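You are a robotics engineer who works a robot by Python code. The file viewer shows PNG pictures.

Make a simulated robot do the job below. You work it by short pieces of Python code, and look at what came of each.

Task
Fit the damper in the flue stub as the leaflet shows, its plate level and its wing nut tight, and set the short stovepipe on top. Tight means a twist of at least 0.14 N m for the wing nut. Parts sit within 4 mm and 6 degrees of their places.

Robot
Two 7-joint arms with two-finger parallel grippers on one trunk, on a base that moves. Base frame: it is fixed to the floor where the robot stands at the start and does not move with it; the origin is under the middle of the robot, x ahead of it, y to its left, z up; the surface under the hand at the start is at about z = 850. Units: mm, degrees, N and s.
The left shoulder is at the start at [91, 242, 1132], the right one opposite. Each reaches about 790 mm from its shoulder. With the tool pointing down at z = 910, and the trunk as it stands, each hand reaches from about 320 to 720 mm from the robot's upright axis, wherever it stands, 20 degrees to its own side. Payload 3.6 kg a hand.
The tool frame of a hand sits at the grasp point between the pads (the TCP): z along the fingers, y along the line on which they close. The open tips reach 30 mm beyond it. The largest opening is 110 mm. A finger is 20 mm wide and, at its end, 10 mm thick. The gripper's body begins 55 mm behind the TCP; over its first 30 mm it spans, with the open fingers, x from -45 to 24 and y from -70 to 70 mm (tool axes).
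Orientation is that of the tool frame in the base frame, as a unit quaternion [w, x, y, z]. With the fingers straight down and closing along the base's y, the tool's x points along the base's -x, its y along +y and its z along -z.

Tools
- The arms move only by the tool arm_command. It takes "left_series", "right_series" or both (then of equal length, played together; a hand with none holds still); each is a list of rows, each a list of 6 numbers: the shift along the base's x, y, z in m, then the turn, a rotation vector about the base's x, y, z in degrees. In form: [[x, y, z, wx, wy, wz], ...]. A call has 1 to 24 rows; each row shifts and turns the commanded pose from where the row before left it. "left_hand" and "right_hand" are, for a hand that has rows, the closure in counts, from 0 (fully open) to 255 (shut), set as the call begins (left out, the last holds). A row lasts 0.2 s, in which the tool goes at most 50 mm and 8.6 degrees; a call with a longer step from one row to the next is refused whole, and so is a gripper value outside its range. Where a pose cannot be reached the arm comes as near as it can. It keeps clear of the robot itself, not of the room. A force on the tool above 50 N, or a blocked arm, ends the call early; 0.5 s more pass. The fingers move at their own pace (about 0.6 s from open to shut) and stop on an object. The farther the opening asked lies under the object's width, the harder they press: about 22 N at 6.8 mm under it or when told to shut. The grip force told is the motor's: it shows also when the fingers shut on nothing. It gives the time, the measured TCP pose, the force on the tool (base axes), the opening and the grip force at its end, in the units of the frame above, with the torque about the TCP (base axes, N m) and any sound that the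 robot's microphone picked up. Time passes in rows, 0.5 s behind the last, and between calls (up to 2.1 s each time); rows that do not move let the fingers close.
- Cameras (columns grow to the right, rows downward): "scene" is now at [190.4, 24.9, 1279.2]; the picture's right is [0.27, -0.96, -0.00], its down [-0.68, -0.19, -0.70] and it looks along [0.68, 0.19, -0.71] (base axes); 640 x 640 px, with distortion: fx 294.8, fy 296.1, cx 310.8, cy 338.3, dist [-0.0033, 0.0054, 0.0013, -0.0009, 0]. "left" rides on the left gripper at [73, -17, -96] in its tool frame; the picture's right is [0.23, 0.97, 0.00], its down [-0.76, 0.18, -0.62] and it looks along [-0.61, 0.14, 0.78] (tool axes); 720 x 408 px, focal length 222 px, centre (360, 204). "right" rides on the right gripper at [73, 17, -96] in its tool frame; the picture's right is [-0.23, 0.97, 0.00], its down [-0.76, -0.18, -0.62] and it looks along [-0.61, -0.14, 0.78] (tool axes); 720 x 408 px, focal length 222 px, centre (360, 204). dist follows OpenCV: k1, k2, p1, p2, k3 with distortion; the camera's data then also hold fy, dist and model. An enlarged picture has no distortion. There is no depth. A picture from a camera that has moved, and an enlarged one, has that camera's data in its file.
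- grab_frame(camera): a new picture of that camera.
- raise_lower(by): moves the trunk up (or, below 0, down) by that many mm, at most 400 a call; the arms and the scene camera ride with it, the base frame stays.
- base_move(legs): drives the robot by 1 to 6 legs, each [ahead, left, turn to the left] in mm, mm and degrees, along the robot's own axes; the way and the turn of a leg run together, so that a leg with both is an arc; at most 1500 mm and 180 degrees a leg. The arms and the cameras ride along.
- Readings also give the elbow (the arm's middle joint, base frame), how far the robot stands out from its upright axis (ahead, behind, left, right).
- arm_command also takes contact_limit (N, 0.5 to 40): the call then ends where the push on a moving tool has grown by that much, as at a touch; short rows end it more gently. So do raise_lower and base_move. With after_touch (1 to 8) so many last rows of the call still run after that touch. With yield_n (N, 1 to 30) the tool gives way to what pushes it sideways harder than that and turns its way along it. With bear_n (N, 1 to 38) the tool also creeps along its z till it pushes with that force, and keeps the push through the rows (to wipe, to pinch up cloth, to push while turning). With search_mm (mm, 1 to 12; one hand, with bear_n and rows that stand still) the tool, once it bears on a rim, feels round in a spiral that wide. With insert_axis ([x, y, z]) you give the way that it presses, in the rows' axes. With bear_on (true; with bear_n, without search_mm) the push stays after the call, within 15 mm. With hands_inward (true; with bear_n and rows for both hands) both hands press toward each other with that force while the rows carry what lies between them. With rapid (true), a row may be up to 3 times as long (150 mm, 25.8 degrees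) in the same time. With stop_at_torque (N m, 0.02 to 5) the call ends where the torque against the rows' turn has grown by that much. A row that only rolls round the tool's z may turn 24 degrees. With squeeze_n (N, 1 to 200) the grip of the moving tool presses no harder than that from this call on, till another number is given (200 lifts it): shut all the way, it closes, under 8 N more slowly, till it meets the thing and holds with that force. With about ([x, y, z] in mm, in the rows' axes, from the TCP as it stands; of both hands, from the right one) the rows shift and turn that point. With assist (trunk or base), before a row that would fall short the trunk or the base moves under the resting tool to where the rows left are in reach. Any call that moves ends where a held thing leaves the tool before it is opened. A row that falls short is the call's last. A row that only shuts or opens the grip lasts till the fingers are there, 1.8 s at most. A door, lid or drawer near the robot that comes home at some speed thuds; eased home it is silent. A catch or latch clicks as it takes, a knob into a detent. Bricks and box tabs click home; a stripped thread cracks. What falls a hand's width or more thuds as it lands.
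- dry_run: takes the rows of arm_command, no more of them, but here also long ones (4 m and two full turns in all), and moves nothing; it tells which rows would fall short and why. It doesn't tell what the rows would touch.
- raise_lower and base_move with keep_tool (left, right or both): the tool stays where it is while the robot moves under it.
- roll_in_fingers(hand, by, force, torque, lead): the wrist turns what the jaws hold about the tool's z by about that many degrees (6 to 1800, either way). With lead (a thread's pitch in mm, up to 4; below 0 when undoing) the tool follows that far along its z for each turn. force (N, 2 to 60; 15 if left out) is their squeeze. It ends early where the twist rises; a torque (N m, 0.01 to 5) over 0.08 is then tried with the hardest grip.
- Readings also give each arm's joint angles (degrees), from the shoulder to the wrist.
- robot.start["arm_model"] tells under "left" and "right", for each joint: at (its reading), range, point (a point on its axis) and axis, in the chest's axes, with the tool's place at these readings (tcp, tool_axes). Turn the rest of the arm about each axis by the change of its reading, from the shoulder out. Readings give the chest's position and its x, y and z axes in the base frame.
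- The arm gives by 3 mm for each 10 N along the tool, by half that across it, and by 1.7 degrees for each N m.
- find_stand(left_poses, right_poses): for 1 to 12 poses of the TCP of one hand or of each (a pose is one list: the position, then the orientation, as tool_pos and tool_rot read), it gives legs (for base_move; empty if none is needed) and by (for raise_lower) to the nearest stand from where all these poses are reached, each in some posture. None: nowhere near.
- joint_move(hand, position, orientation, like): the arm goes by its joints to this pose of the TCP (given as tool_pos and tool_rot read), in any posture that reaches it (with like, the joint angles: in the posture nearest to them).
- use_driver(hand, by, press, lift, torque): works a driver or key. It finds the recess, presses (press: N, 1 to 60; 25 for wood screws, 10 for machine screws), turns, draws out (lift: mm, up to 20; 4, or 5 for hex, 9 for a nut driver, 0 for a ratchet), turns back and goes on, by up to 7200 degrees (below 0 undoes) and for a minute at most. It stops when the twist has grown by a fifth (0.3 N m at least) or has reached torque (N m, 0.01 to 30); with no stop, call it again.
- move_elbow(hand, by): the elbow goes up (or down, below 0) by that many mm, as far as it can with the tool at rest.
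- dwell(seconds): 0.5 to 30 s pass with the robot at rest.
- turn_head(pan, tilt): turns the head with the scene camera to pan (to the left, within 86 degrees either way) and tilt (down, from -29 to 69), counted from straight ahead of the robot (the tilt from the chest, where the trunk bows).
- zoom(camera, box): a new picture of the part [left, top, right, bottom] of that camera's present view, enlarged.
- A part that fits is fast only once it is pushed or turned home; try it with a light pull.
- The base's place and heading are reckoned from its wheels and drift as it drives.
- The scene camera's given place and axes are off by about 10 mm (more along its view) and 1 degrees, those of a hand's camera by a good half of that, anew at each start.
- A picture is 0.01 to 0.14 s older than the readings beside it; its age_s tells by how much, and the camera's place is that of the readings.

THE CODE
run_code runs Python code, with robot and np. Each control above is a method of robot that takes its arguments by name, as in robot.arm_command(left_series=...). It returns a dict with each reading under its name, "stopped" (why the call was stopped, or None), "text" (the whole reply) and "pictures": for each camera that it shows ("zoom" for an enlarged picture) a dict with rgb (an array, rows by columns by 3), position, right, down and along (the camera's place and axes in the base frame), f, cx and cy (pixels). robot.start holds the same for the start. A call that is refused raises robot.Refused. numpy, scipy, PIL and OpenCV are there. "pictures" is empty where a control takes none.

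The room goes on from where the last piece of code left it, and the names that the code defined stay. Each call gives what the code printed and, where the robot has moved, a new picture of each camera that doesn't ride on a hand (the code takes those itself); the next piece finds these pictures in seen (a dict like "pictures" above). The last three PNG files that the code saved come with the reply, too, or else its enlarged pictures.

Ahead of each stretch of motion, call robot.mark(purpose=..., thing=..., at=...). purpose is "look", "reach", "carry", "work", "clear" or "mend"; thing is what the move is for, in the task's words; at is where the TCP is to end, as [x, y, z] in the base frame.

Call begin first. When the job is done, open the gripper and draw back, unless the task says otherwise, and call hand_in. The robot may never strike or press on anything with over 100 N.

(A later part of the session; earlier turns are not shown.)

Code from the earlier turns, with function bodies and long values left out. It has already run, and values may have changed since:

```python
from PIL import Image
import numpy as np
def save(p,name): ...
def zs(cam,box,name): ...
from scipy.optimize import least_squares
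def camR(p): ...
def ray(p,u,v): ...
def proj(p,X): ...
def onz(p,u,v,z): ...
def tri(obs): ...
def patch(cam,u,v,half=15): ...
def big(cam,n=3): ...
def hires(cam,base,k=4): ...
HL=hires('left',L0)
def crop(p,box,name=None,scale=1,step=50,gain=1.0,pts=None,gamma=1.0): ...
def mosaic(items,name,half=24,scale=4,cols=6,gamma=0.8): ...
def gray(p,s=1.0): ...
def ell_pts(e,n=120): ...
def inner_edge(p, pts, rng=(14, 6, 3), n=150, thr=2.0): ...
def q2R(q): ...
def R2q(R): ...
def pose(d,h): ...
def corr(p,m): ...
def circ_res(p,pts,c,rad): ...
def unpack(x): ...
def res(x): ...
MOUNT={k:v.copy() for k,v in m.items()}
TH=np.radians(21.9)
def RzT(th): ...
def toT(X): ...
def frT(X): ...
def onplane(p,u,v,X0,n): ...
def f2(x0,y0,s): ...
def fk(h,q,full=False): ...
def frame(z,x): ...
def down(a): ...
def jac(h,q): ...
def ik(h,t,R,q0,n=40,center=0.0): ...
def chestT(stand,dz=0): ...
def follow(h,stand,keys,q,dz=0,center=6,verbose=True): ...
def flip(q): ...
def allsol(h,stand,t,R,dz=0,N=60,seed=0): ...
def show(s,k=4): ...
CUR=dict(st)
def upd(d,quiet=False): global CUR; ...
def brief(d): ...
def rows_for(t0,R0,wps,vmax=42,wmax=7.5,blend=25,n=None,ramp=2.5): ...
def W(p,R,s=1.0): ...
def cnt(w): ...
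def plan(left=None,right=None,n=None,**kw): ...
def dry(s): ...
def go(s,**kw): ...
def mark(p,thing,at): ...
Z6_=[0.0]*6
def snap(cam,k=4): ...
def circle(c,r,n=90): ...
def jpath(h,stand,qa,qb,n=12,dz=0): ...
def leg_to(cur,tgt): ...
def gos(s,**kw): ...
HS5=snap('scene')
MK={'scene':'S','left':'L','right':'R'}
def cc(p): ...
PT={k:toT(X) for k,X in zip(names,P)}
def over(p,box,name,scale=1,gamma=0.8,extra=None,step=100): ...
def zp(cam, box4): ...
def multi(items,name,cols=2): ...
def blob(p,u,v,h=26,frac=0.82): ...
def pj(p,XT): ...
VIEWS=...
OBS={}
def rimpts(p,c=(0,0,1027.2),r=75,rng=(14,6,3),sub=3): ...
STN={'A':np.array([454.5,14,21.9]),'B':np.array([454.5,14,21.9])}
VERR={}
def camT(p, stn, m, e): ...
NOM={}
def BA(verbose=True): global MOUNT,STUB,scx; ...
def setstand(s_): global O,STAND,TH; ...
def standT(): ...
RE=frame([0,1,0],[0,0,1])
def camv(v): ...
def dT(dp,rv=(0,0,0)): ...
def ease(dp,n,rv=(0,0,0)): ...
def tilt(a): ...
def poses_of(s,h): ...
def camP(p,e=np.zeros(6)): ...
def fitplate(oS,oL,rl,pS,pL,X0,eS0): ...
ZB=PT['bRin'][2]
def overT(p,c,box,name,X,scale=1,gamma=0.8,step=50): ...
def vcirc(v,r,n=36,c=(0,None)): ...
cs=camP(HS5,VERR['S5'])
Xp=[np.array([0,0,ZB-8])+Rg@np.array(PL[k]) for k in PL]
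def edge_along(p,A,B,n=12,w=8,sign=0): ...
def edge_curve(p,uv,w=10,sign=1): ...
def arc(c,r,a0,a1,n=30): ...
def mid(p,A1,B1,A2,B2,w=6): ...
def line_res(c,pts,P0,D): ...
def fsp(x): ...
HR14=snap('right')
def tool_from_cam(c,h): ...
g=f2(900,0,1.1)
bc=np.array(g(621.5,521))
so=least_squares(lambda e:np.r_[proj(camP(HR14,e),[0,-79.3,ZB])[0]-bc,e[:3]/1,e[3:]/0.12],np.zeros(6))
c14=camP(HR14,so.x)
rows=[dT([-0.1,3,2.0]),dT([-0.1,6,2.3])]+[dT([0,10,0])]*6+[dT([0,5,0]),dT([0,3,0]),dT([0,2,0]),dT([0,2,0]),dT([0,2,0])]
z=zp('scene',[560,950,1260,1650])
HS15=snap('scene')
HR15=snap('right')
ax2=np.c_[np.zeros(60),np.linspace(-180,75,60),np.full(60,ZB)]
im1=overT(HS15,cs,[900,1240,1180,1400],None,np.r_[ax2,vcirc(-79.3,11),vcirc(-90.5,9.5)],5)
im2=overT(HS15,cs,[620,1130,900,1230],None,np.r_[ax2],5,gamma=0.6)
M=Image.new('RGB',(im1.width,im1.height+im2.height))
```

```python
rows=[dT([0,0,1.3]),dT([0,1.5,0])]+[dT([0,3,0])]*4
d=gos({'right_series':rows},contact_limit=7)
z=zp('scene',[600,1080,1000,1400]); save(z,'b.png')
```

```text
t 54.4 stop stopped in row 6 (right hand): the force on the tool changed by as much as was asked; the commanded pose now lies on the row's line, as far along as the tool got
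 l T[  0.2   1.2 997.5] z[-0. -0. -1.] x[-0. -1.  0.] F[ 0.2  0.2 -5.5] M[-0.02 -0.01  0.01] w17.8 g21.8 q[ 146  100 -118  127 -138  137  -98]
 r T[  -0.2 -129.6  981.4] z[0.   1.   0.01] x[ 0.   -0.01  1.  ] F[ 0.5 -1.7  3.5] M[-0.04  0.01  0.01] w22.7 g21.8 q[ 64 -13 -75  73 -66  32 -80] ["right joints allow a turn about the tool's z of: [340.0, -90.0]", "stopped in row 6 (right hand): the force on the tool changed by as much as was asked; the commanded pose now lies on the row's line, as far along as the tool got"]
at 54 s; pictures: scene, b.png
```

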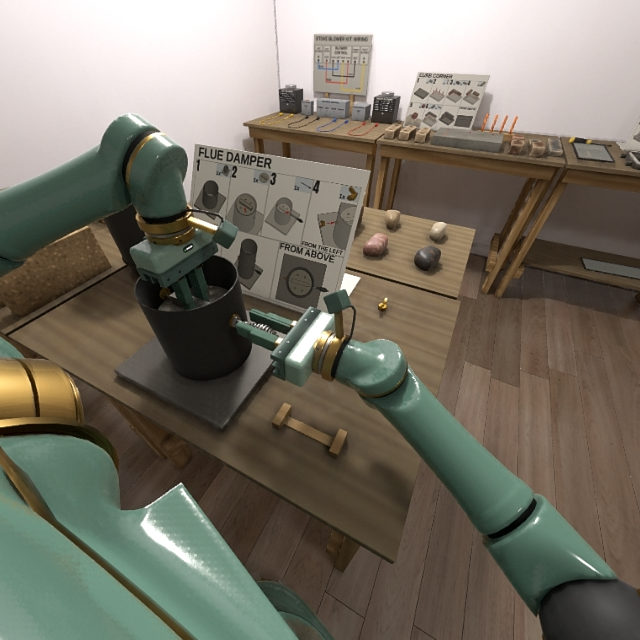

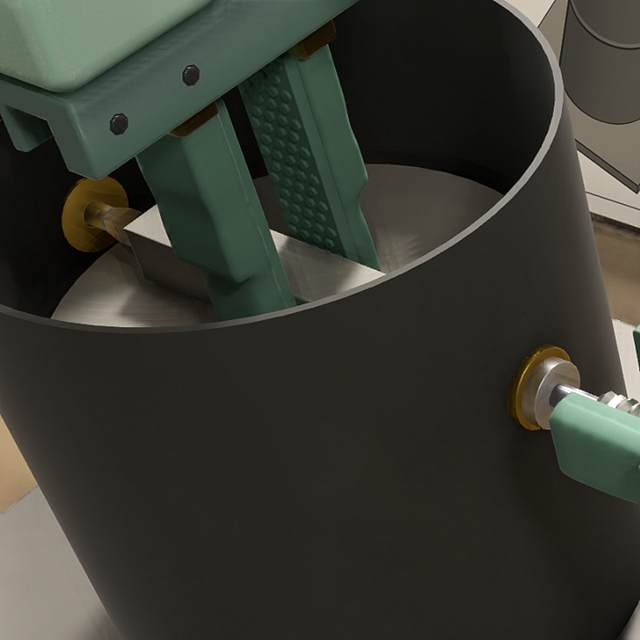

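```python
z=zp('scene',[890,1230,1010,1350]); 
cz=camT(dict(z,position=HS5['position'],right=HS5['right'],down=HS5['down'],along=HS5['along']),STN['B'],MOUNT['S'],VERR['S5'])
overT(z,cz,[0,0,640,640],'a.png',np.r_[vcirc(-79.3,11),vcirc(-82.3,9.3)],1.5,gamma=0.7,step=0)
NUT=PT['nut'].copy(); 
s=plan(left=[W([0.2,1,1078],down(272)),W([150,-215,1075],down(325)),W([275,-256,975],down(356)),W([NUT[0],NUT[1],945],down(356),0.6)])
s['left_series'][0:0]=[Z6_]; s['right_series']=[Z6_]*len(s['left_series'])
dry(s)
q=np.array(CUR['left_joint angles']); c,CR=chestT(standT())
for t,R in poses_of(s,'left'):
    q,e,Pp=ik('left',CR.T@(t-c),CR.T@R,q,10,6); print(np.round(t),'body side',np.round(t+R@[0,-70,-55]),np.round(t+R@[0,70,-55]),'elbow',np.round(c+CR@Pp[3]),np.round(q))
```

```text
18 rows: every row is in reach
[  0.   1. 998.] body side [  70.    1. 1052.] [ -70.    1. 1053.] elbow [-219.  175. 1113.] [ 133.   99. -107.  127. -133.  132.  -94.]
[   0.    1. 1007.] body side [  70.    1. 1061.] [ -70.    1. 1062.] elbow [-218.  175. 1121.] [ 126.   99.  -98.  127. -132.  132.  -94.]
[   0.    1. 1031.] body side [  70.    2. 1086.] [ -70.   -0. 1086.] elbow [-213.  174. 1130.] [ 120.   97.  -89.  126. -132.  137.  -96.]
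[   5.   -6. 1060.] body side [  75.   -2. 1115.] [ -64.  -11. 1115.] elbow [-196.  169. 1139.] [ 117.   94.  -81.  123. -134.  145.  -97.]
[  18.  -25. 1076.] body side [  88.  -15. 1131.] [ -51.  -36. 1131.] elbow [-170.  160. 1148.] [ 118.   88.  -80.  121. -135.  147.  -91.]
[  38.  -54. 1077.] body side [ 106.  -35. 1132.] [ -29.  -73. 1132.] elbow [-141.  146. 1159.] [ 121.   82.  -84.  118. -131.  143.  -77.]
[  59.  -84. 1077.] body side [ 124.  -57. 1132.] [  -5. -112. 1132.] elbow [-113.  128. 1172.] [ 122.   76.  -88.  115. -128.  138.  -63.]
[  80. -115. 1076.] body side [ 141.  -79. 1131.] [  20. -150. 1131.] elbow [ -87.  107. 1184.] [ 123.   69.  -91.  111. -125.  133.  -50.]
[ 101. -145. 1076.] body side [ 157. -102. 1131.] [  46. -188. 1131.] elbow [ -63.   82. 1195.] [ 123.   62.  -93.  106. -122.  129.  -39.]
[ 122. -175. 1076.] body side [ 172. -126. 1131.] [  73. -225. 1131.] elbow [ -42.   55. 1204.] [ 123.   56.  -95.  100. -120.  126.  -29.]
[ 145. -202. 1070.] body side [ 188. -146. 1125.] [ 103. -257. 1125.] elbow [ -25.   27. 1210.] [ 122.   50.  -97.   94. -118.  122.  -21.]
[ 171. -220. 1057.] body side [ 206. -159. 1112.] [ 137. -281. 1112.] elbow [ -11.    2. 1208.] [ 121.   45.  -98.   86. -117.  119.  -14.]
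[ 201. -232. 1034.] body side [ 227. -167. 1089.] [ 174. -296. 1089.] elbow [   2.  -22. 1200.] [ 118.   40.  -99.   78. -116.  115.   -8.]
[ 231. -241. 1010.] body side [ 249. -174. 1065.] [ 213. -309. 1065.] elbow [  13.  -50. 1188.] [ 114.   35. -100.   68. -115.  111.   -4.]
[ 258. -250.  987.] body side [ 268. -181. 1042.] [ 247. -319. 1042.] elbow [  22.  -81. 1175.] [ 111.   29. -101.   57. -114.  108.   -2.]
[ 276. -254.  964.] body side [ 282. -184. 1019.] [ 270. -324. 1019.] elbow [  27. -107. 1161.] [ 108.   25. -102.   47. -113.  106.   -2.]
[ 284. -255.  950.] body side [ 289. -185. 1005.] [ 279. -325. 1005.] elbow [  28. -119. 1152.] [ 106.   22. -102.   42. -112.  105.   -3.]
[ 285. -255.  945.] body side [ 290. -185. 1000.] [ 281. -324. 1000.] elbow [  29. -122. 1149.] [ 106.   22. -102.   41. -112.  104.   -4.]
at 54 s; pictures: scene, a.png
```

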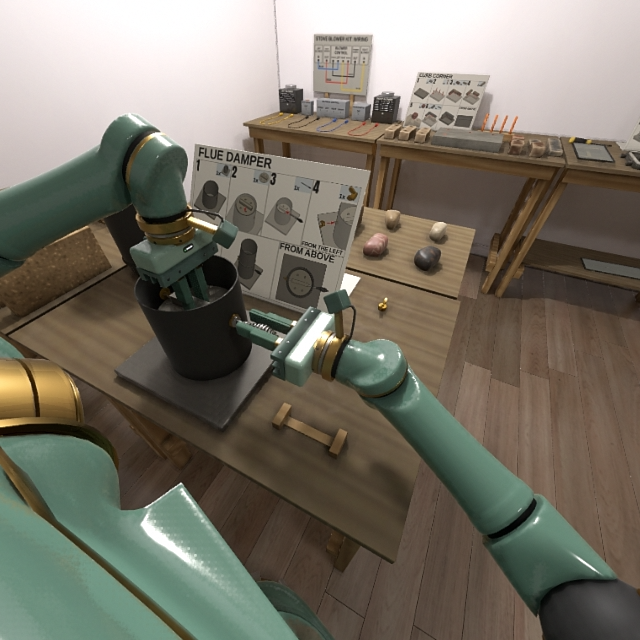

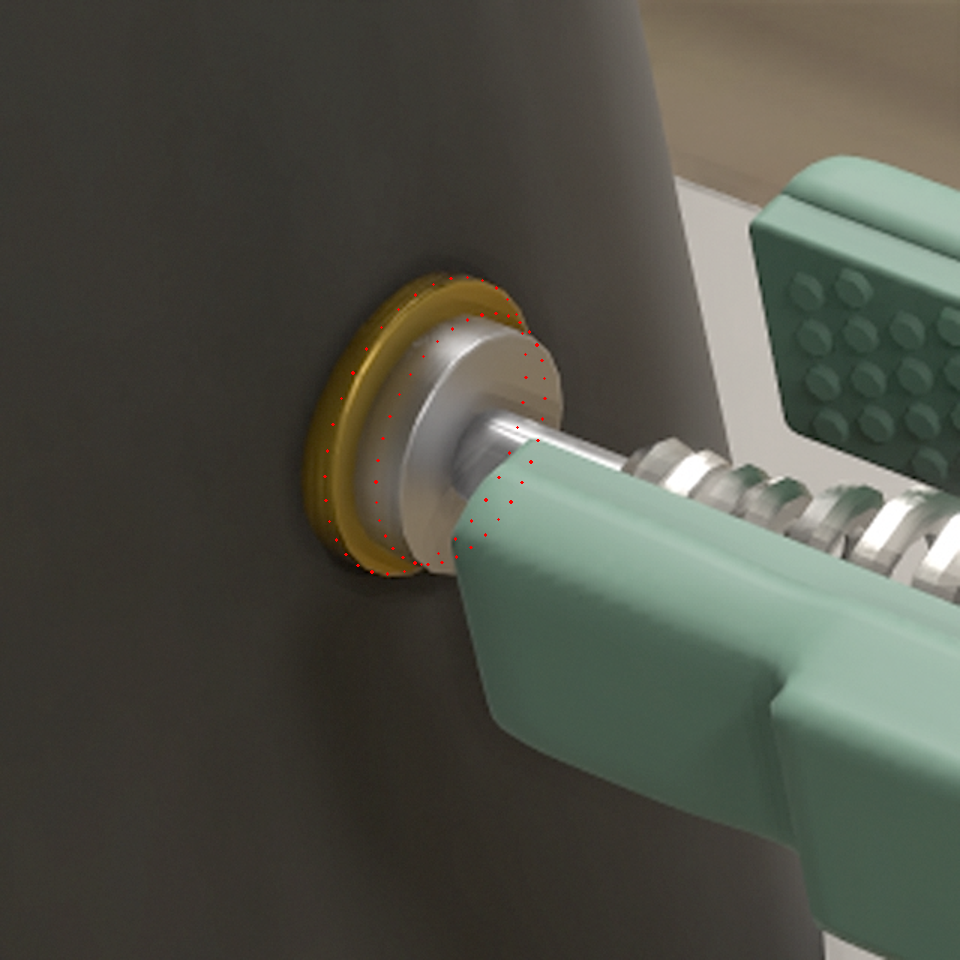

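```python
s=plan(left=[W([0.2,1,1080],down(272)),W([150,-228,1075],down(325)),W([270,-264,980],down(356)),W([NUT[0],NUT[1],935],down(356),0.6)])
s['left_series'][0:0]=[Z6_]; s['right_series']=[Z6_]*len(s['left_series'])
mark('reach','wing nut',frT([NUT[0],NUT[1],935]))
d=gos(s,left_hand=cnt(30),right_hand=cnt(64))
HL16=snap('left'); HS16=snap('scene')
c16=camP(HL16); uv=proj(c16,PT['nut'])[0]; print(uv)
overT(HL16,c16,[uv[0]-250,uv[1]-200,uv[0]+250,uv[1]+300],'a.png',[PT['nut'],PT['wo'],PT['wi']],2.4)
overT(HS16,cs,[500,980,1200,1500],'b.png',Xp,1.8,gamma=0.7)
```

```text
t 59.6 stop None
 l T[ 285.5 -253.7  935.4] z[-0. -0. -1.] x[ 1.   -0.07 -0.  ] F[ 0.2 -0.4 -0.4] M[-0.    0.02  0.  ] w30.0 g0.1 q[ 102   23  -94   41 -120  107   -5]
 r T[  -0.1 -129.2  979.2] z[0. 1. 0.] x[ 0.01 -0.    1.  ] F[ 0.4 -0.4  0.6] M[ 0.01 -0.   -0.02] w64.1 g0.0 q[ 64 -14 -75  72 -66  33 -81] ["left joints allow a turn about the tool's z of: [170.0, -180.0]", "right joints allow a turn about the tool's z of: [340.0, -90.0]"]
[1457.09  565.25]
at 60 s; pictures: scene, a.png, b.png
```

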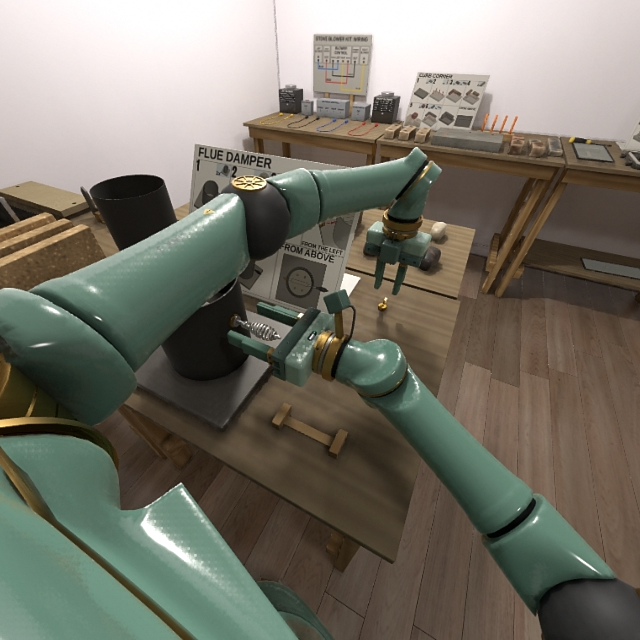

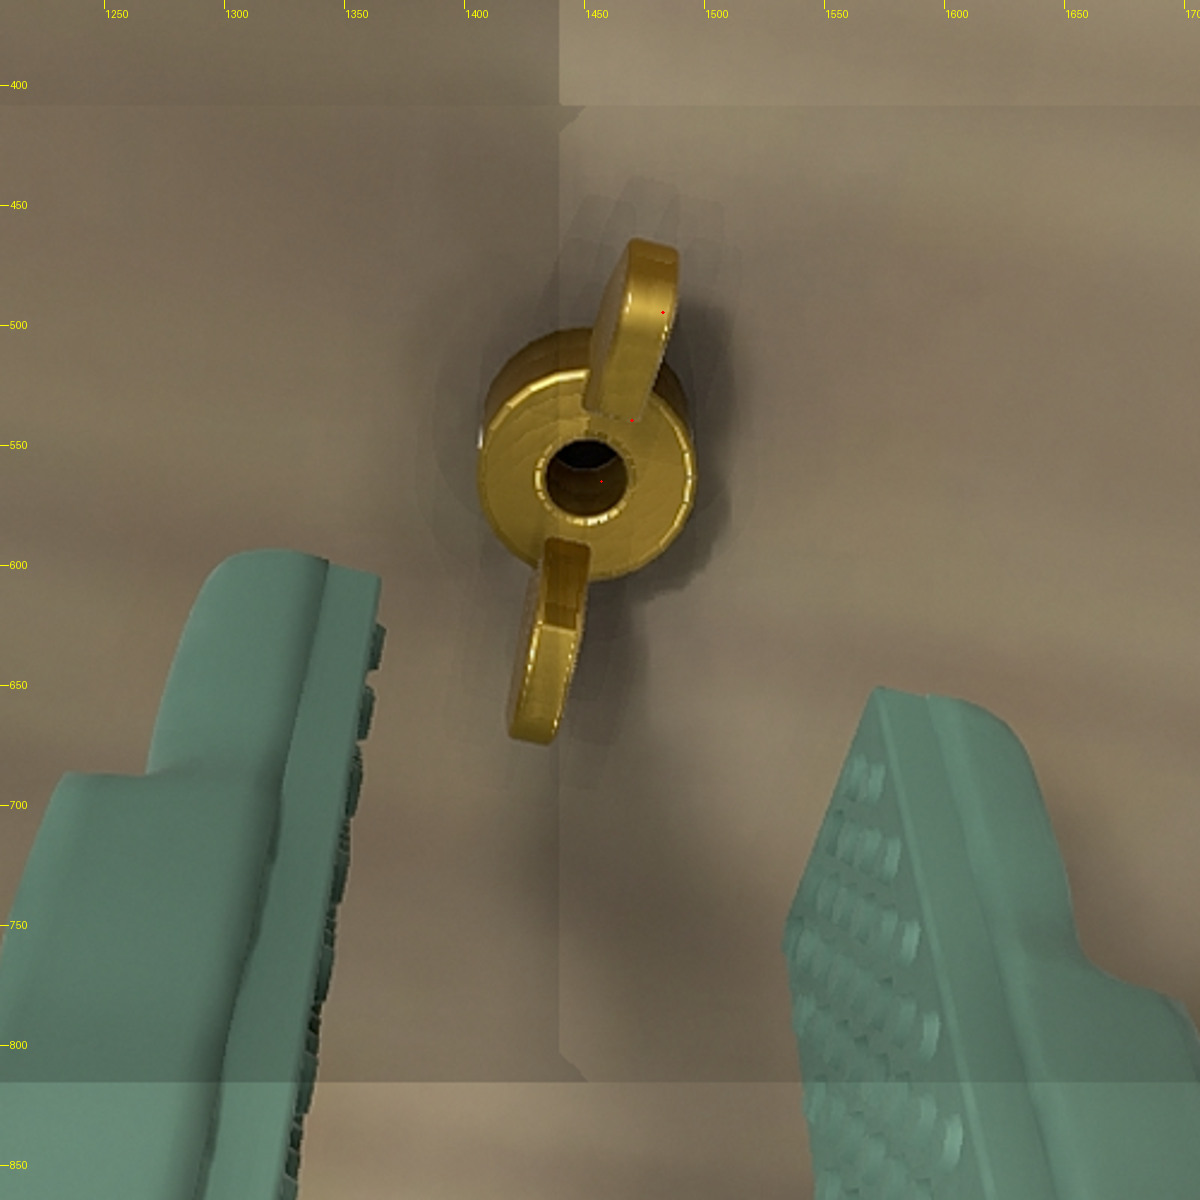

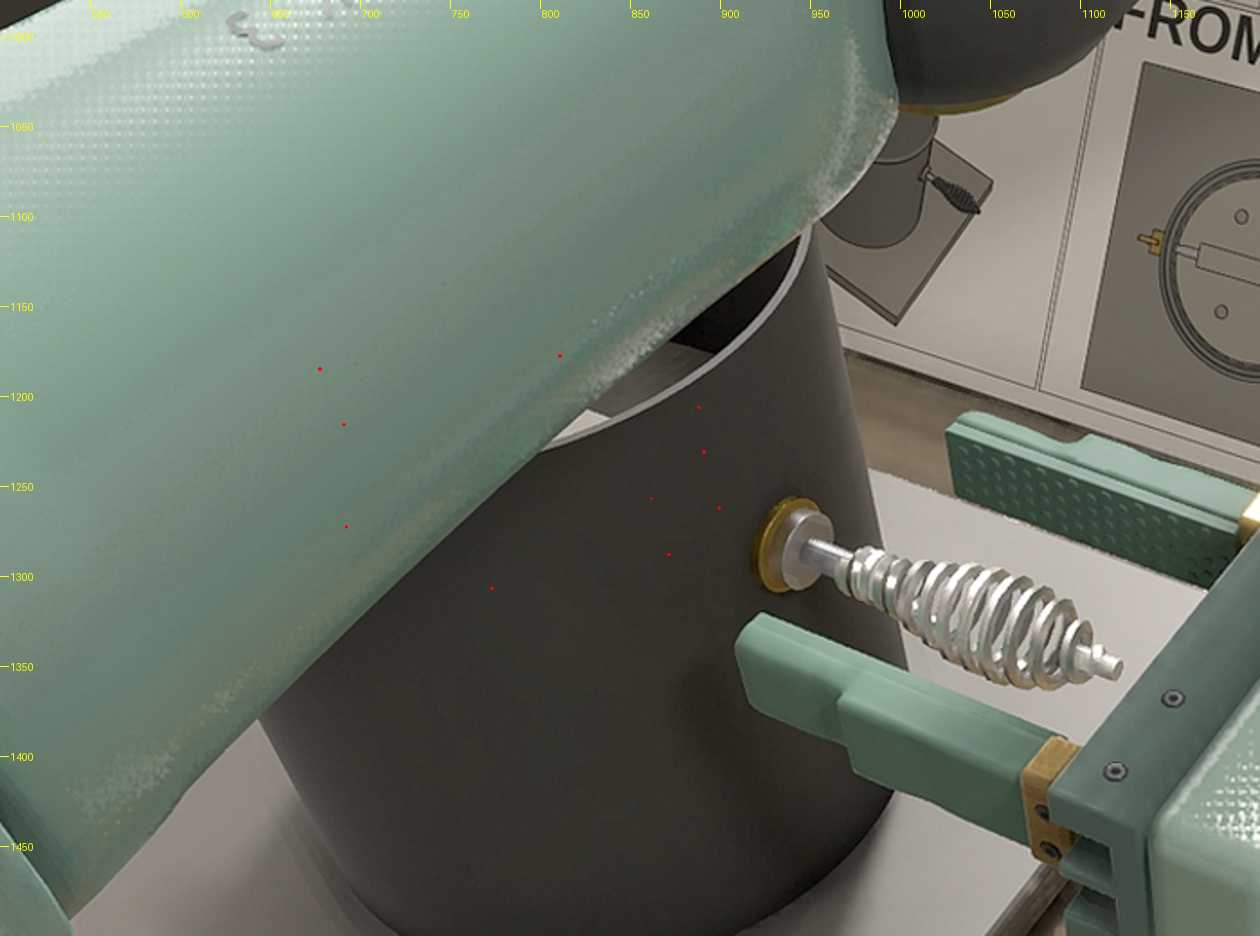

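```python
kL=corr(NOM['left'],MOUNT['L']); kR=corr(NOM['right'],MOUNT['R'])
x0_,y0_=int(uv[0]-250),int(uv[1]-200); g=f2(x0_,y0_,2.4)
for XY in [(380,575),(877,687),(783,940)]: print('tip corner',onz(kL,*g(*XY),30))
multi([(HL,[1020,500,1120,700],4,20,0.7),(HL,[1740,680,1840,880],4,20,0.7),(HL16,[1510,620,1610,820],4,20,0.7)],'a.png',3)
tT,RT=tool_from_cam(c16,'left'); print(tT,RT)
hc=g(586.5,479.5); print('hole by z',onz(c16,*hc,860.5),'in tool',RT.T@(onz(c16,*hc,860.5)-tT))
VIEWS['L16']=(HL16,'B'); OBS[('L16','nut')]=hc
print(tri([(camv(v),*OBS[(v,'nut')]) for v in ('S0','S5','L5','R5','R7')]+[(c16,*hc)]))
print('boss edge',[np.round(onz(c16,*g(*XY),860.5)-onz(c16,*hc,860.5),2) for XY in [(478,470),(696,480),(590,371),(600,580),(546,480),(627,480),(567,539),(612,418)]])
print('wing',[onz(c16,*g(*XY),z_) for XY,z_ in [((559,628),869.4),((531,742),871.6),((654,243),864)]])
```

```text
tip corner [  9.9  -16.33  30.  ]
tip corner [ 9.83 15.9  30.  ]
tip corner [-10.38  15.89  30.  ]
[ 284.3  -254.02  933.51] [[ 1.   -0.07 -0.  ]
 [-0.07 -1.   -0.  ]
 [-0.    0.   -1.  ]]
hole by z [ 285.41 -253.4   860.5 ] in tool [ 1.3  -1.03 73.  ]
(array([ 285.51, -254.37,  860.45]), [0.3, 0.3, 0.5, 0.2, 0.2, 1.0])
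boss edge [array([-0.65,  8.77,  0.  ]), array([ 1.42, -8.75,  0.  ]), array([8.8 , 1.25, 0.  ]), array([-8.46, -2.61,  0.  ]), array([-0.58,  3.23,  0.  ]), array([ 0.5 , -3.24,  0.  ]), array([-5.32,  0.71,  0.  ]), array([ 5.37, -1.13,  0.  ])]
wing [array([ 276.5 , -252.66,  869.4 ]), array([ 267.1 , -251.89,  871.6 ]), array([ 305.68, -254.93,  864.  ])]
at 60 s; pictures: a.png
```

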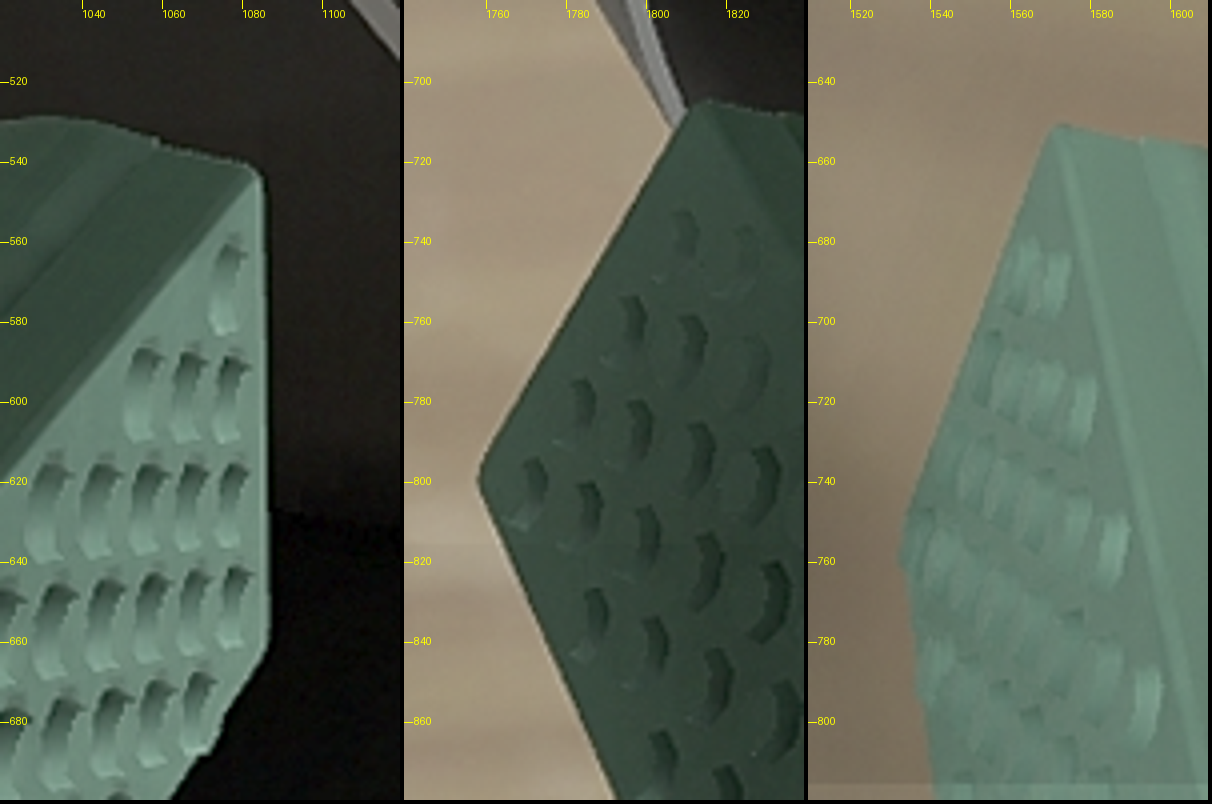

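```python
rows=rows_for(np.zeros(3),np.eye(3),[(RzT(TH)@np.array([1.2,0.67,-20]),np.eye(3)),(RzT(TH)@np.array([1.2,0.67,-42.3]),np.eye(3),0.6)],vmax=14)
mark('reach','wing nut',frT([NUT[0],NUT[1],891.7]))
d=gos({'left_series':rows},left_hand=cnt(22))
def z6(cam,u,v,k=6):
    # 6x zoom about a point given in 4x coordinates
    W_,H_=(640,640) if cam=='scene' else (720,408)
    w=W_/k/2;h=H_/k/2; z=robot.zoom(camera=cam,box=[int(round(u/4-w)),int(round(v/4-h)),int(round(u/4+w)),int(round(v/4+h))])['pictures']['zoom']; z['cam']=cam; z['read']=dict(CUR); return z
def toolcam(z):
    k=dict(kL if z['cam']=='left' else kR); k.update(f=z['f'],cx=z['cx'],cy=z['cy']); return k
Z17=z6('left',1450,670,5); k=toolcam(Z17)
overT(Z17,k,[160,0,560,408],'a.png',np.r_[circle([-0.25,-0.2,31.5],8.8,48),circle([-0.25,-0.2,31.5],3.25,24)],3,step=20)
z=zp('scene',[1470,1150,1590,1270]); save(z,'b.png')
```

```text
t 61.3 stop None
 l T[ 286.8 -253.9  893.8] z[-0.01 -0.   -1.  ] x[ 1.   -0.07 -0.01] F[ 0.4 -0.6 -0.8] M[-0.01  0.03  0.  ] w21.8 g0.0 q[  98   22  -93   38 -120  102   -4]
 r T[  -0.  -129.2  979.2] z[0.   1.   0.01] x[ 0.01 -0.01  1.  ] F[-1.  -0.1  0.2] M[-0.03 -0.01  0.03] w64.1 g0.1 q[ 64 -14 -75  72 -66  33 -81] ["left joints allow a turn about the tool's z of: [170.0, -180.0]"]
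at 61 s; pictures: scene, a.png, b.png
```

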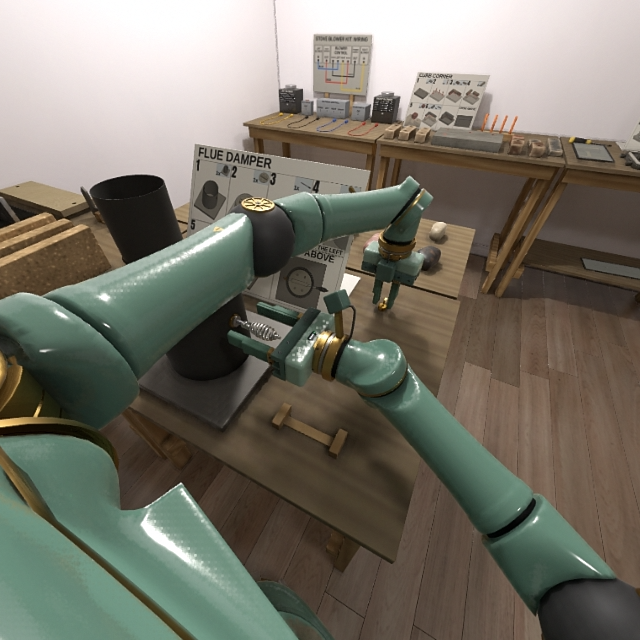

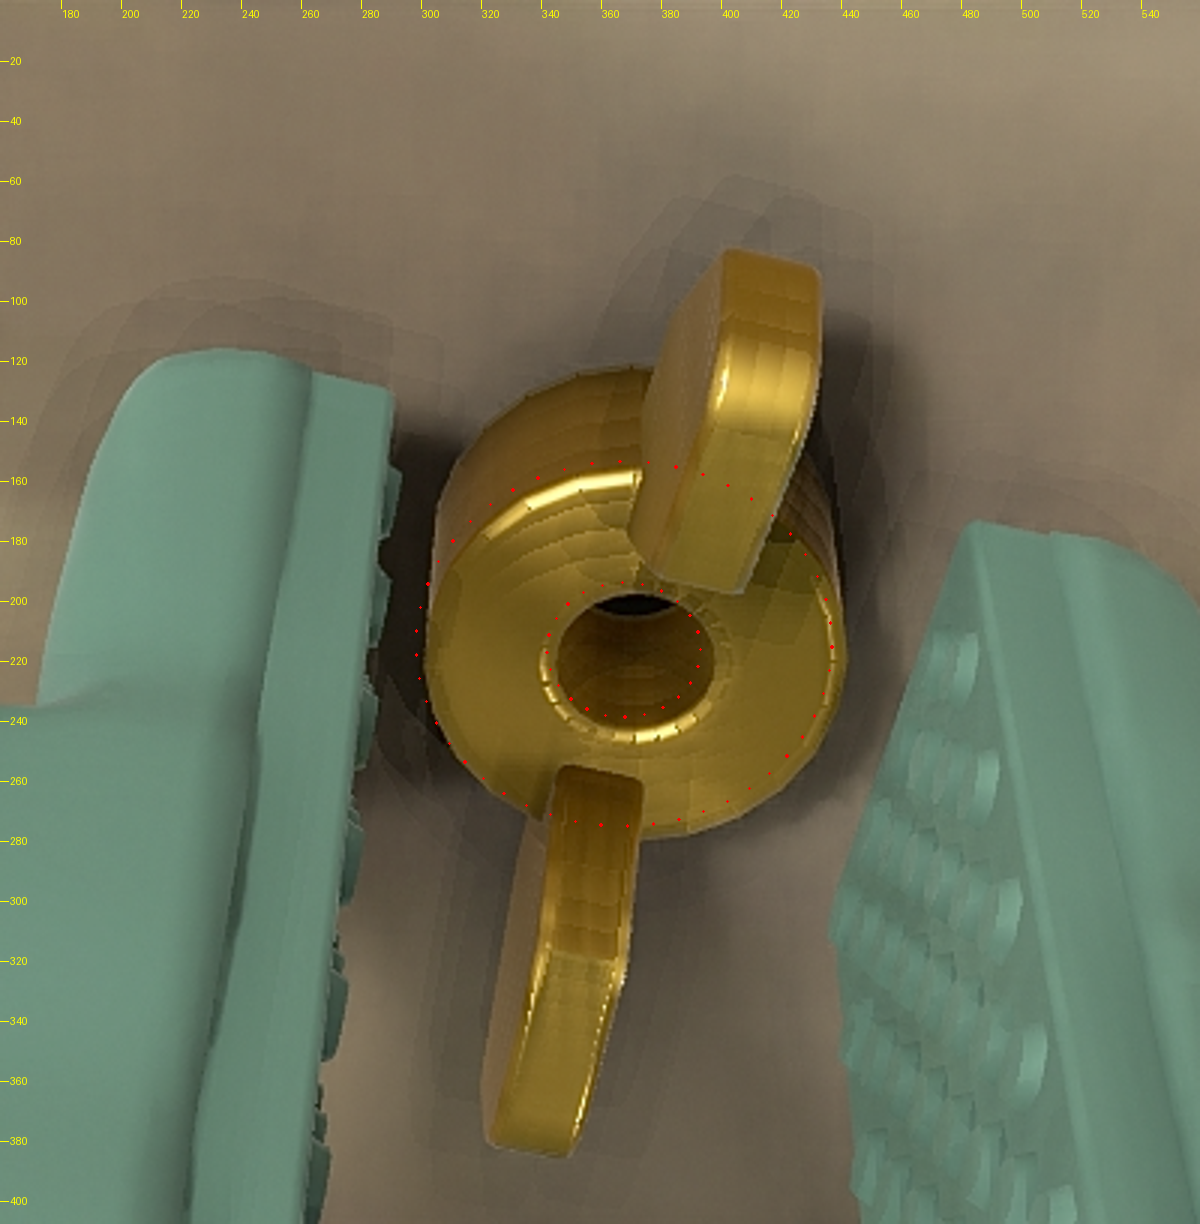

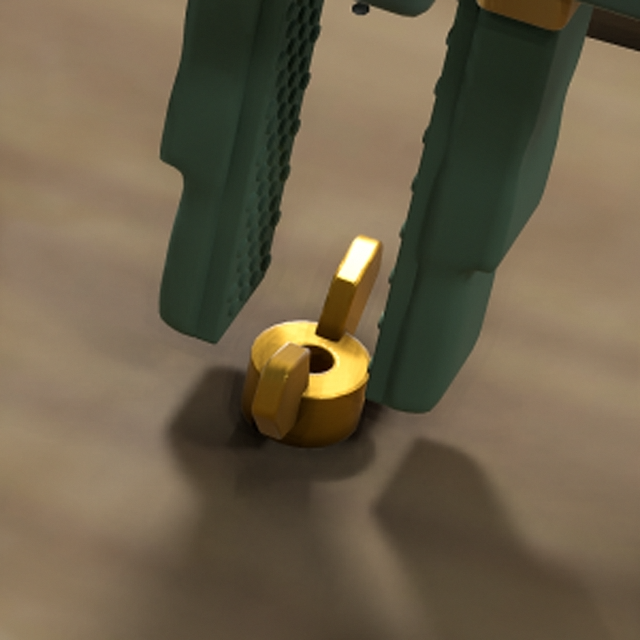

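```python
cz=camT(dict(z,position=HS5['position'],right=HS5['right'],down=HS5['down'],along=HS5['along']),STN['B'],MOUNT['S'],VERR['S5'])
g=f2(160,0,3); hc=g(636,665); tl,Rl=pose(CUR,'left'); RT=RzT(TH).T@Rl
def f(x):
    t=x[:3]; nt=x[3:6]; w=11.95
    r_=proj(cz,[t+RT@[-10.25,-w-.2,30],t+RT@[-10.25,w-.2,30],t+RT@[9.85,-w-.2,30],t+RT@nt])-np.array([(217,343),(370,398),(270,262),(311,357)])
    return np.r_[r_.ravel()/1.5,(proj(k,nt)[0]-hc)/0.7,(t-toT(tl))/1.5]
so=least_squares(f,np.r_[toT(tl),0,0,31.5]); print(so.x,so.fun)
```

```text
[ 286.63 -254.95  894.99   -2.02    0.71   33.65] [ 0.11 -1.91 -1.21 -2.66 -1.18  4.24  2.2   0.48 -0.92 -0.   -0.09 -0.73  0.79]
at 61 s; pictures: none, as the robot has not moved
```

```python
def f(x):
    t=x[:3]; nt=x[3:6]; w=11.95
    r_=proj(cz,[t+RT@[-10.25,-w-.2,30],t+RT@[-10.25,w-.2,30],t+RT@nt])-np.array([(217,343),(370,398),(311,357)])
    return np.r_[r_.ravel()/1.5,(proj(k,nt)[0]-hc)/0.7,(t+RT@nt-PT['nut'])/1.0]
so=least_squares(f,np.r_[toT(tl),0,0,31.5]); print(so.x,so.fun); t=so.x[:3]; nt=so.x[3:]
pts=[t+RT@[x_,y_-.2,30] for x_ in np.linspace(-10.25,9.85,6) for y_ in (-11.95,11.95)]
overT(z,cz,[140,200,520,480],'a.png',np.r_[pts,circle(t+RT@nt,9,36),circle(t+RT@nt-[0,0,9],9,36)],3.5,step=20)
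overT(Z17,k,[260,60,520,400],'b.png',np.r_[circle(nt,9,48),circle(nt+[0,0,9],9,48)],3,step=20)
print(tool_from_cam(camP(Z17),'left')[0])
```

```text
[ 287.42 -254.79  893.75   -1.79    0.65   33.23] [-0.33  0.16 -1.87 -0.65  2.07  0.43 -0.94 -0.01 -0.   -0.79 -0.02]
[ 285.72 -253.57  891.93]
at 61 s; pictures: a.png, b.png
```

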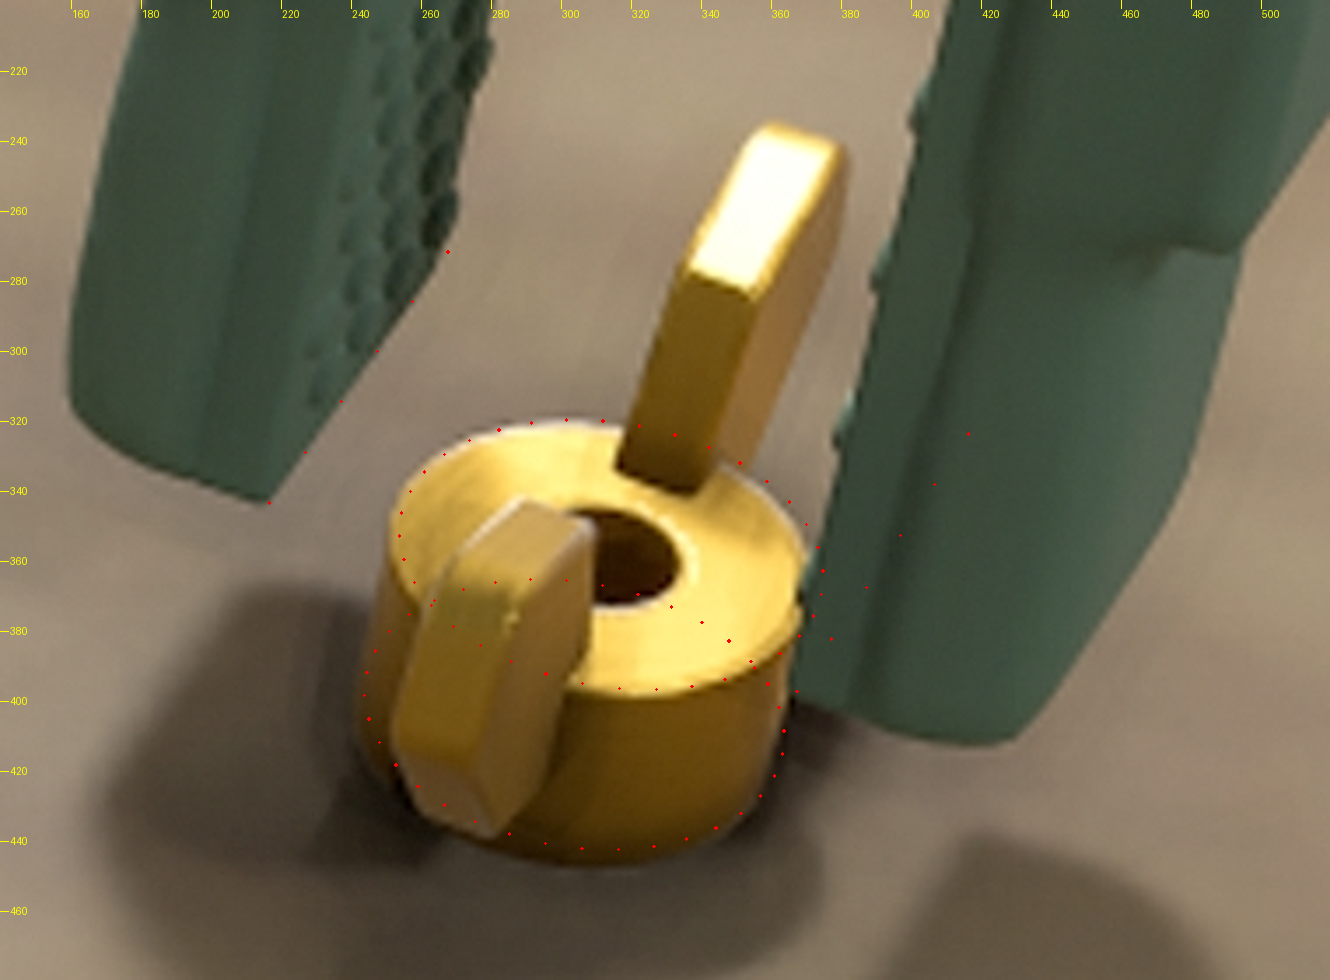

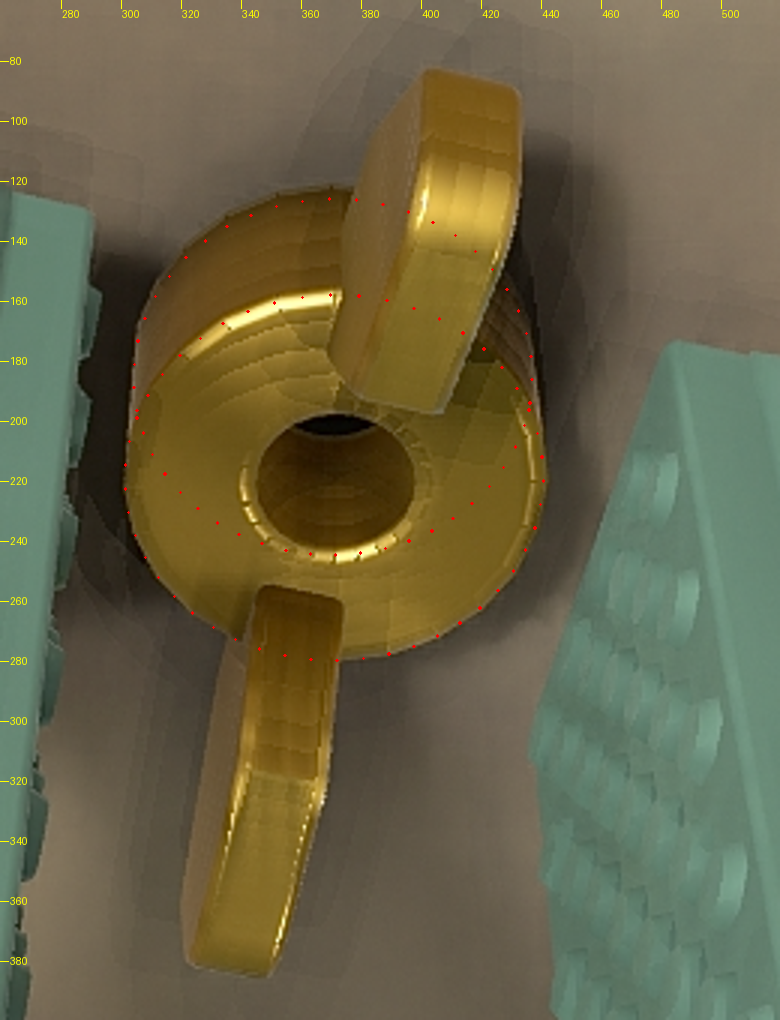

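```python
d=upd(robot.arm_command(left_series=[dT([-1.5,-0.6,-2.0])]))
Z18=z6('left',1450,670,5)
d=upd(robot.arm_command(left_series=[Z6_],left_hand=255))
Z19=z6('left',1450,670,5); nt=np.array([-0.25,-0.2,31.1])
a=overT(Z18,k,[260,60,520,400],None,np.r_[circle(nt,9,48),circle(nt+[0,0,10],9,48)],2.7,step=20)
b=overT(Z19,k,[260,60,520,400],None,np.r_[circle(nt,9,48),circle(nt+[0,0,10],9,48)],2.7,step=20)
M=Image.new('RGB',(a.width*2,a.height)); M.paste(a,(0,0)); M.paste(b,(a.width,0)); M.save('a.png')
z=zp('scene',[1470,1150,1590,1270]); save(z,'b.png')
```

```text
t 61.8 stop None
 l T[ 286.2 -253.6  891.2] z[-0.01 -0.   -1.  ] x[ 1.   -0.07 -0.01] F[ 0.9 -0.4  0.1] M[ 0.03 -0.   -0.01] w21.8 g0.1 q[  98   22  -93   39 -120  102   -3]
 r T[  -0.1 -129.2  979.2] z[-0.  1.  0.] x[ 0. -0.  1.] F[0.6 0.2 0.1] M[ 0.01 -0.03  0.01] w64.1 g0.0 q[ 64 -14 -75  72 -66  33 -81] ["left joints allow a turn about the tool's z of: [170.0, -180.0]"]
t 62.4 stop None
 l T[ 284.7 -253.4  890.3] z[-0.01 -0.   -1.  ] x[ 1.   -0.07 -0.01] F[0.6 0.6 0.1] M[ 0.    0.01 -0.01] w3.3 g21.9 q[  98   22  -93   40 -120  102   -3]
 r T[  -0.  -129.2  979.2] z[0.   1.   0.01] x[ 0.01 -0.01  1.  ] F[0.5 0.4 0.4] M[0.03 0.02 0.03] w64.1 g0.1 q[ 64 -14 -75  72 -66  33 -81] ["left joints allow a turn about the tool's z of: [170.0, -180.0]"]
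at 62 s; pictures: scene, a.png, b.png
```

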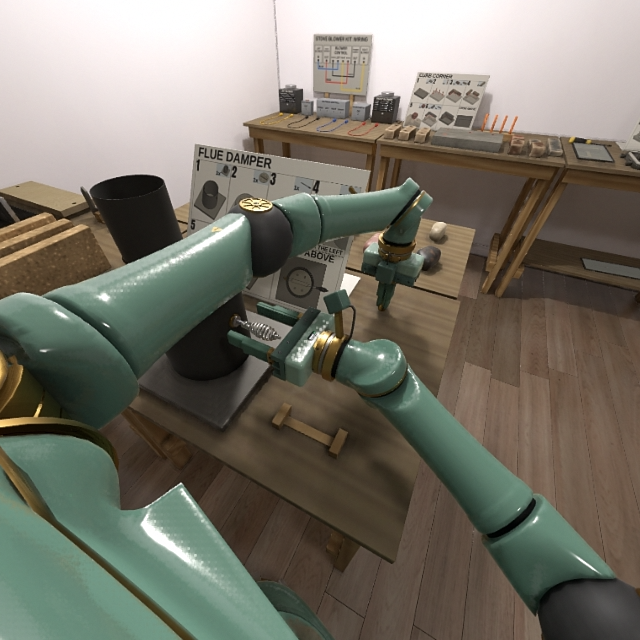

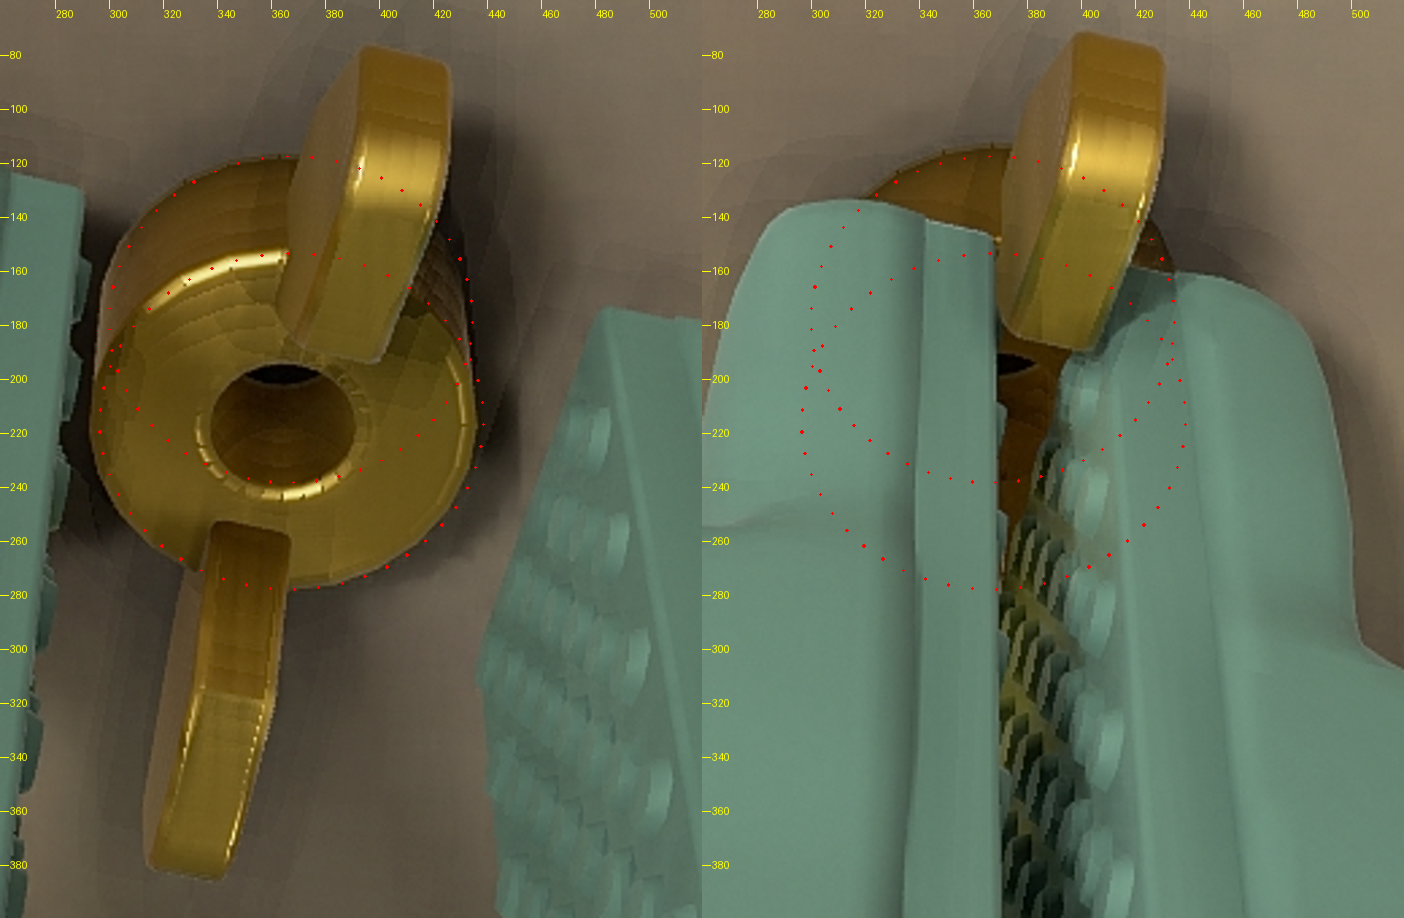

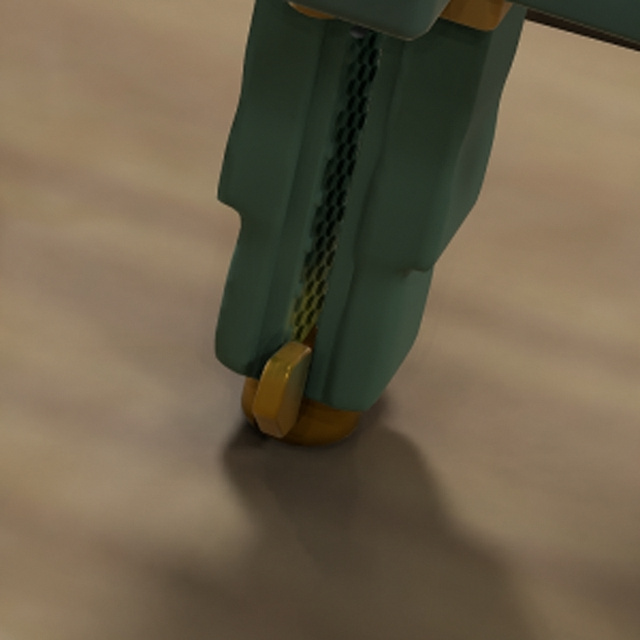

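```python
def onax(a):
    # a: camera angle, 0 = far side (+u), 90 = top, 180 = near side
    a=np.radians(a); return frame([0,-1,0],[np.cos(a),0,np.sin(a)])
for SC in [(-430,50,0),(-450,20,0),(-440,60,8)]:
    print(SC)
    show(allsol('left',SC,[0,140,973],onax(90),N=40),5)
    follow('right',SC,[('hold',[0,-130,973],RE)],np.array(CUR['right_joint angles']))
s=plan(left=[W([283,-256,945],down(356),0.6),W([200,-300,1050],down(350)),W([107,-333,1105],down(345))])
dry(s)
```

```text
(-430, 50, 0)
   [ 34  46 -35 114 -64  57 -89] [-227  504  931]
   [  62   59  -73  114  -26   43 -113] [-189  544 1022]
   [  82   60  -97  114   -4   42 -132] [-167  546 1069]
   [ 105   55 -126  114   19   47 -155] [-138  532 1127]
   [ 117   47 -143  114   33   56 -170] [-115  508 1170]
   [  26  -16   20  114  146 -152 -172] [-234  215  848]
   [ 51  56 -58 114 164 -46 101] [-203  536  990]
   [ 105   54 -126  114 -136  -47   50] [-138  532 1127]
   [ 110   52 -133  114 -129  -50   46] [-130  525 1143]
   [ 118   46 -145  114 -116  -57   39] [-113  504 1175]
hold       [  36   63  -40  109  -43   65 -111] err 0/0 elbow [-251. -461.  999.] reach 396
(-450, 20, 0)
   [ 35  46 -32 108 -63  65 -94] [-246  477  935]
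   [  60   59  -67  108  -30   51 -114] [-216  517 1020]
   [  85   61  -99  108   -7   50 -133] [-191  521 1077]
   [ 104   57 -124  108   11   54 -150] [-168  510 1125]
   [ 107   55 -129  108   14   55 -153] [-163  506 1135]
   [ 46  55 -49 108 164 -56 107] [-231  504  980]
   [ 46  55 -49 108 164 -56 107] [-231  504  980]
   [ 106   56 -127  108 -139  -55   58] [-166  508 1130]
   [ 111   54 -134  108 -132  -57   53] [-157  501 1146]
   [ 119   48 -146  108 -119  -63   47] [-140  482 1176]
hold       [  42   57  -44  107  -46   62 -106] err 0/0 elbow [-246. -473.  984.] reach 405
(-440, 60, 8)
   [ 45  33 -43 104 -71  63 -88] [-237  486  917]
   [  63   42  -69  104  -41   48 -103] [-210  529  987]
   [  76   44  -87  104  -21   44 -117] [-193  538 1030]
   [ 100   41 -118  104   15   48 -147] [-159  529 1111]
   [ 115   30 -142  104   37   62 -170] [-128  488 1179]
   [ 53  39 -56 104 152 -54 115] [-224  512  951]
   [  85   44  -98  104 -164  -44   75] [-180  539 1059]
   [ 105   38 -125  104 -131  -51   52] [-150  521 1131]
   [ 109   35 -132  104 -122  -55   48] [-141  510 1150]
   [ 117   27 -145  104 -105  -65   42] [-124  479 1188]
hold       [  13   75  -22  112  -31   66 -122] err 0/0 elbow [-245. -458. 1043.] reach 386
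11 rows: every row is in reach
at 62 s; pictures: scene
```

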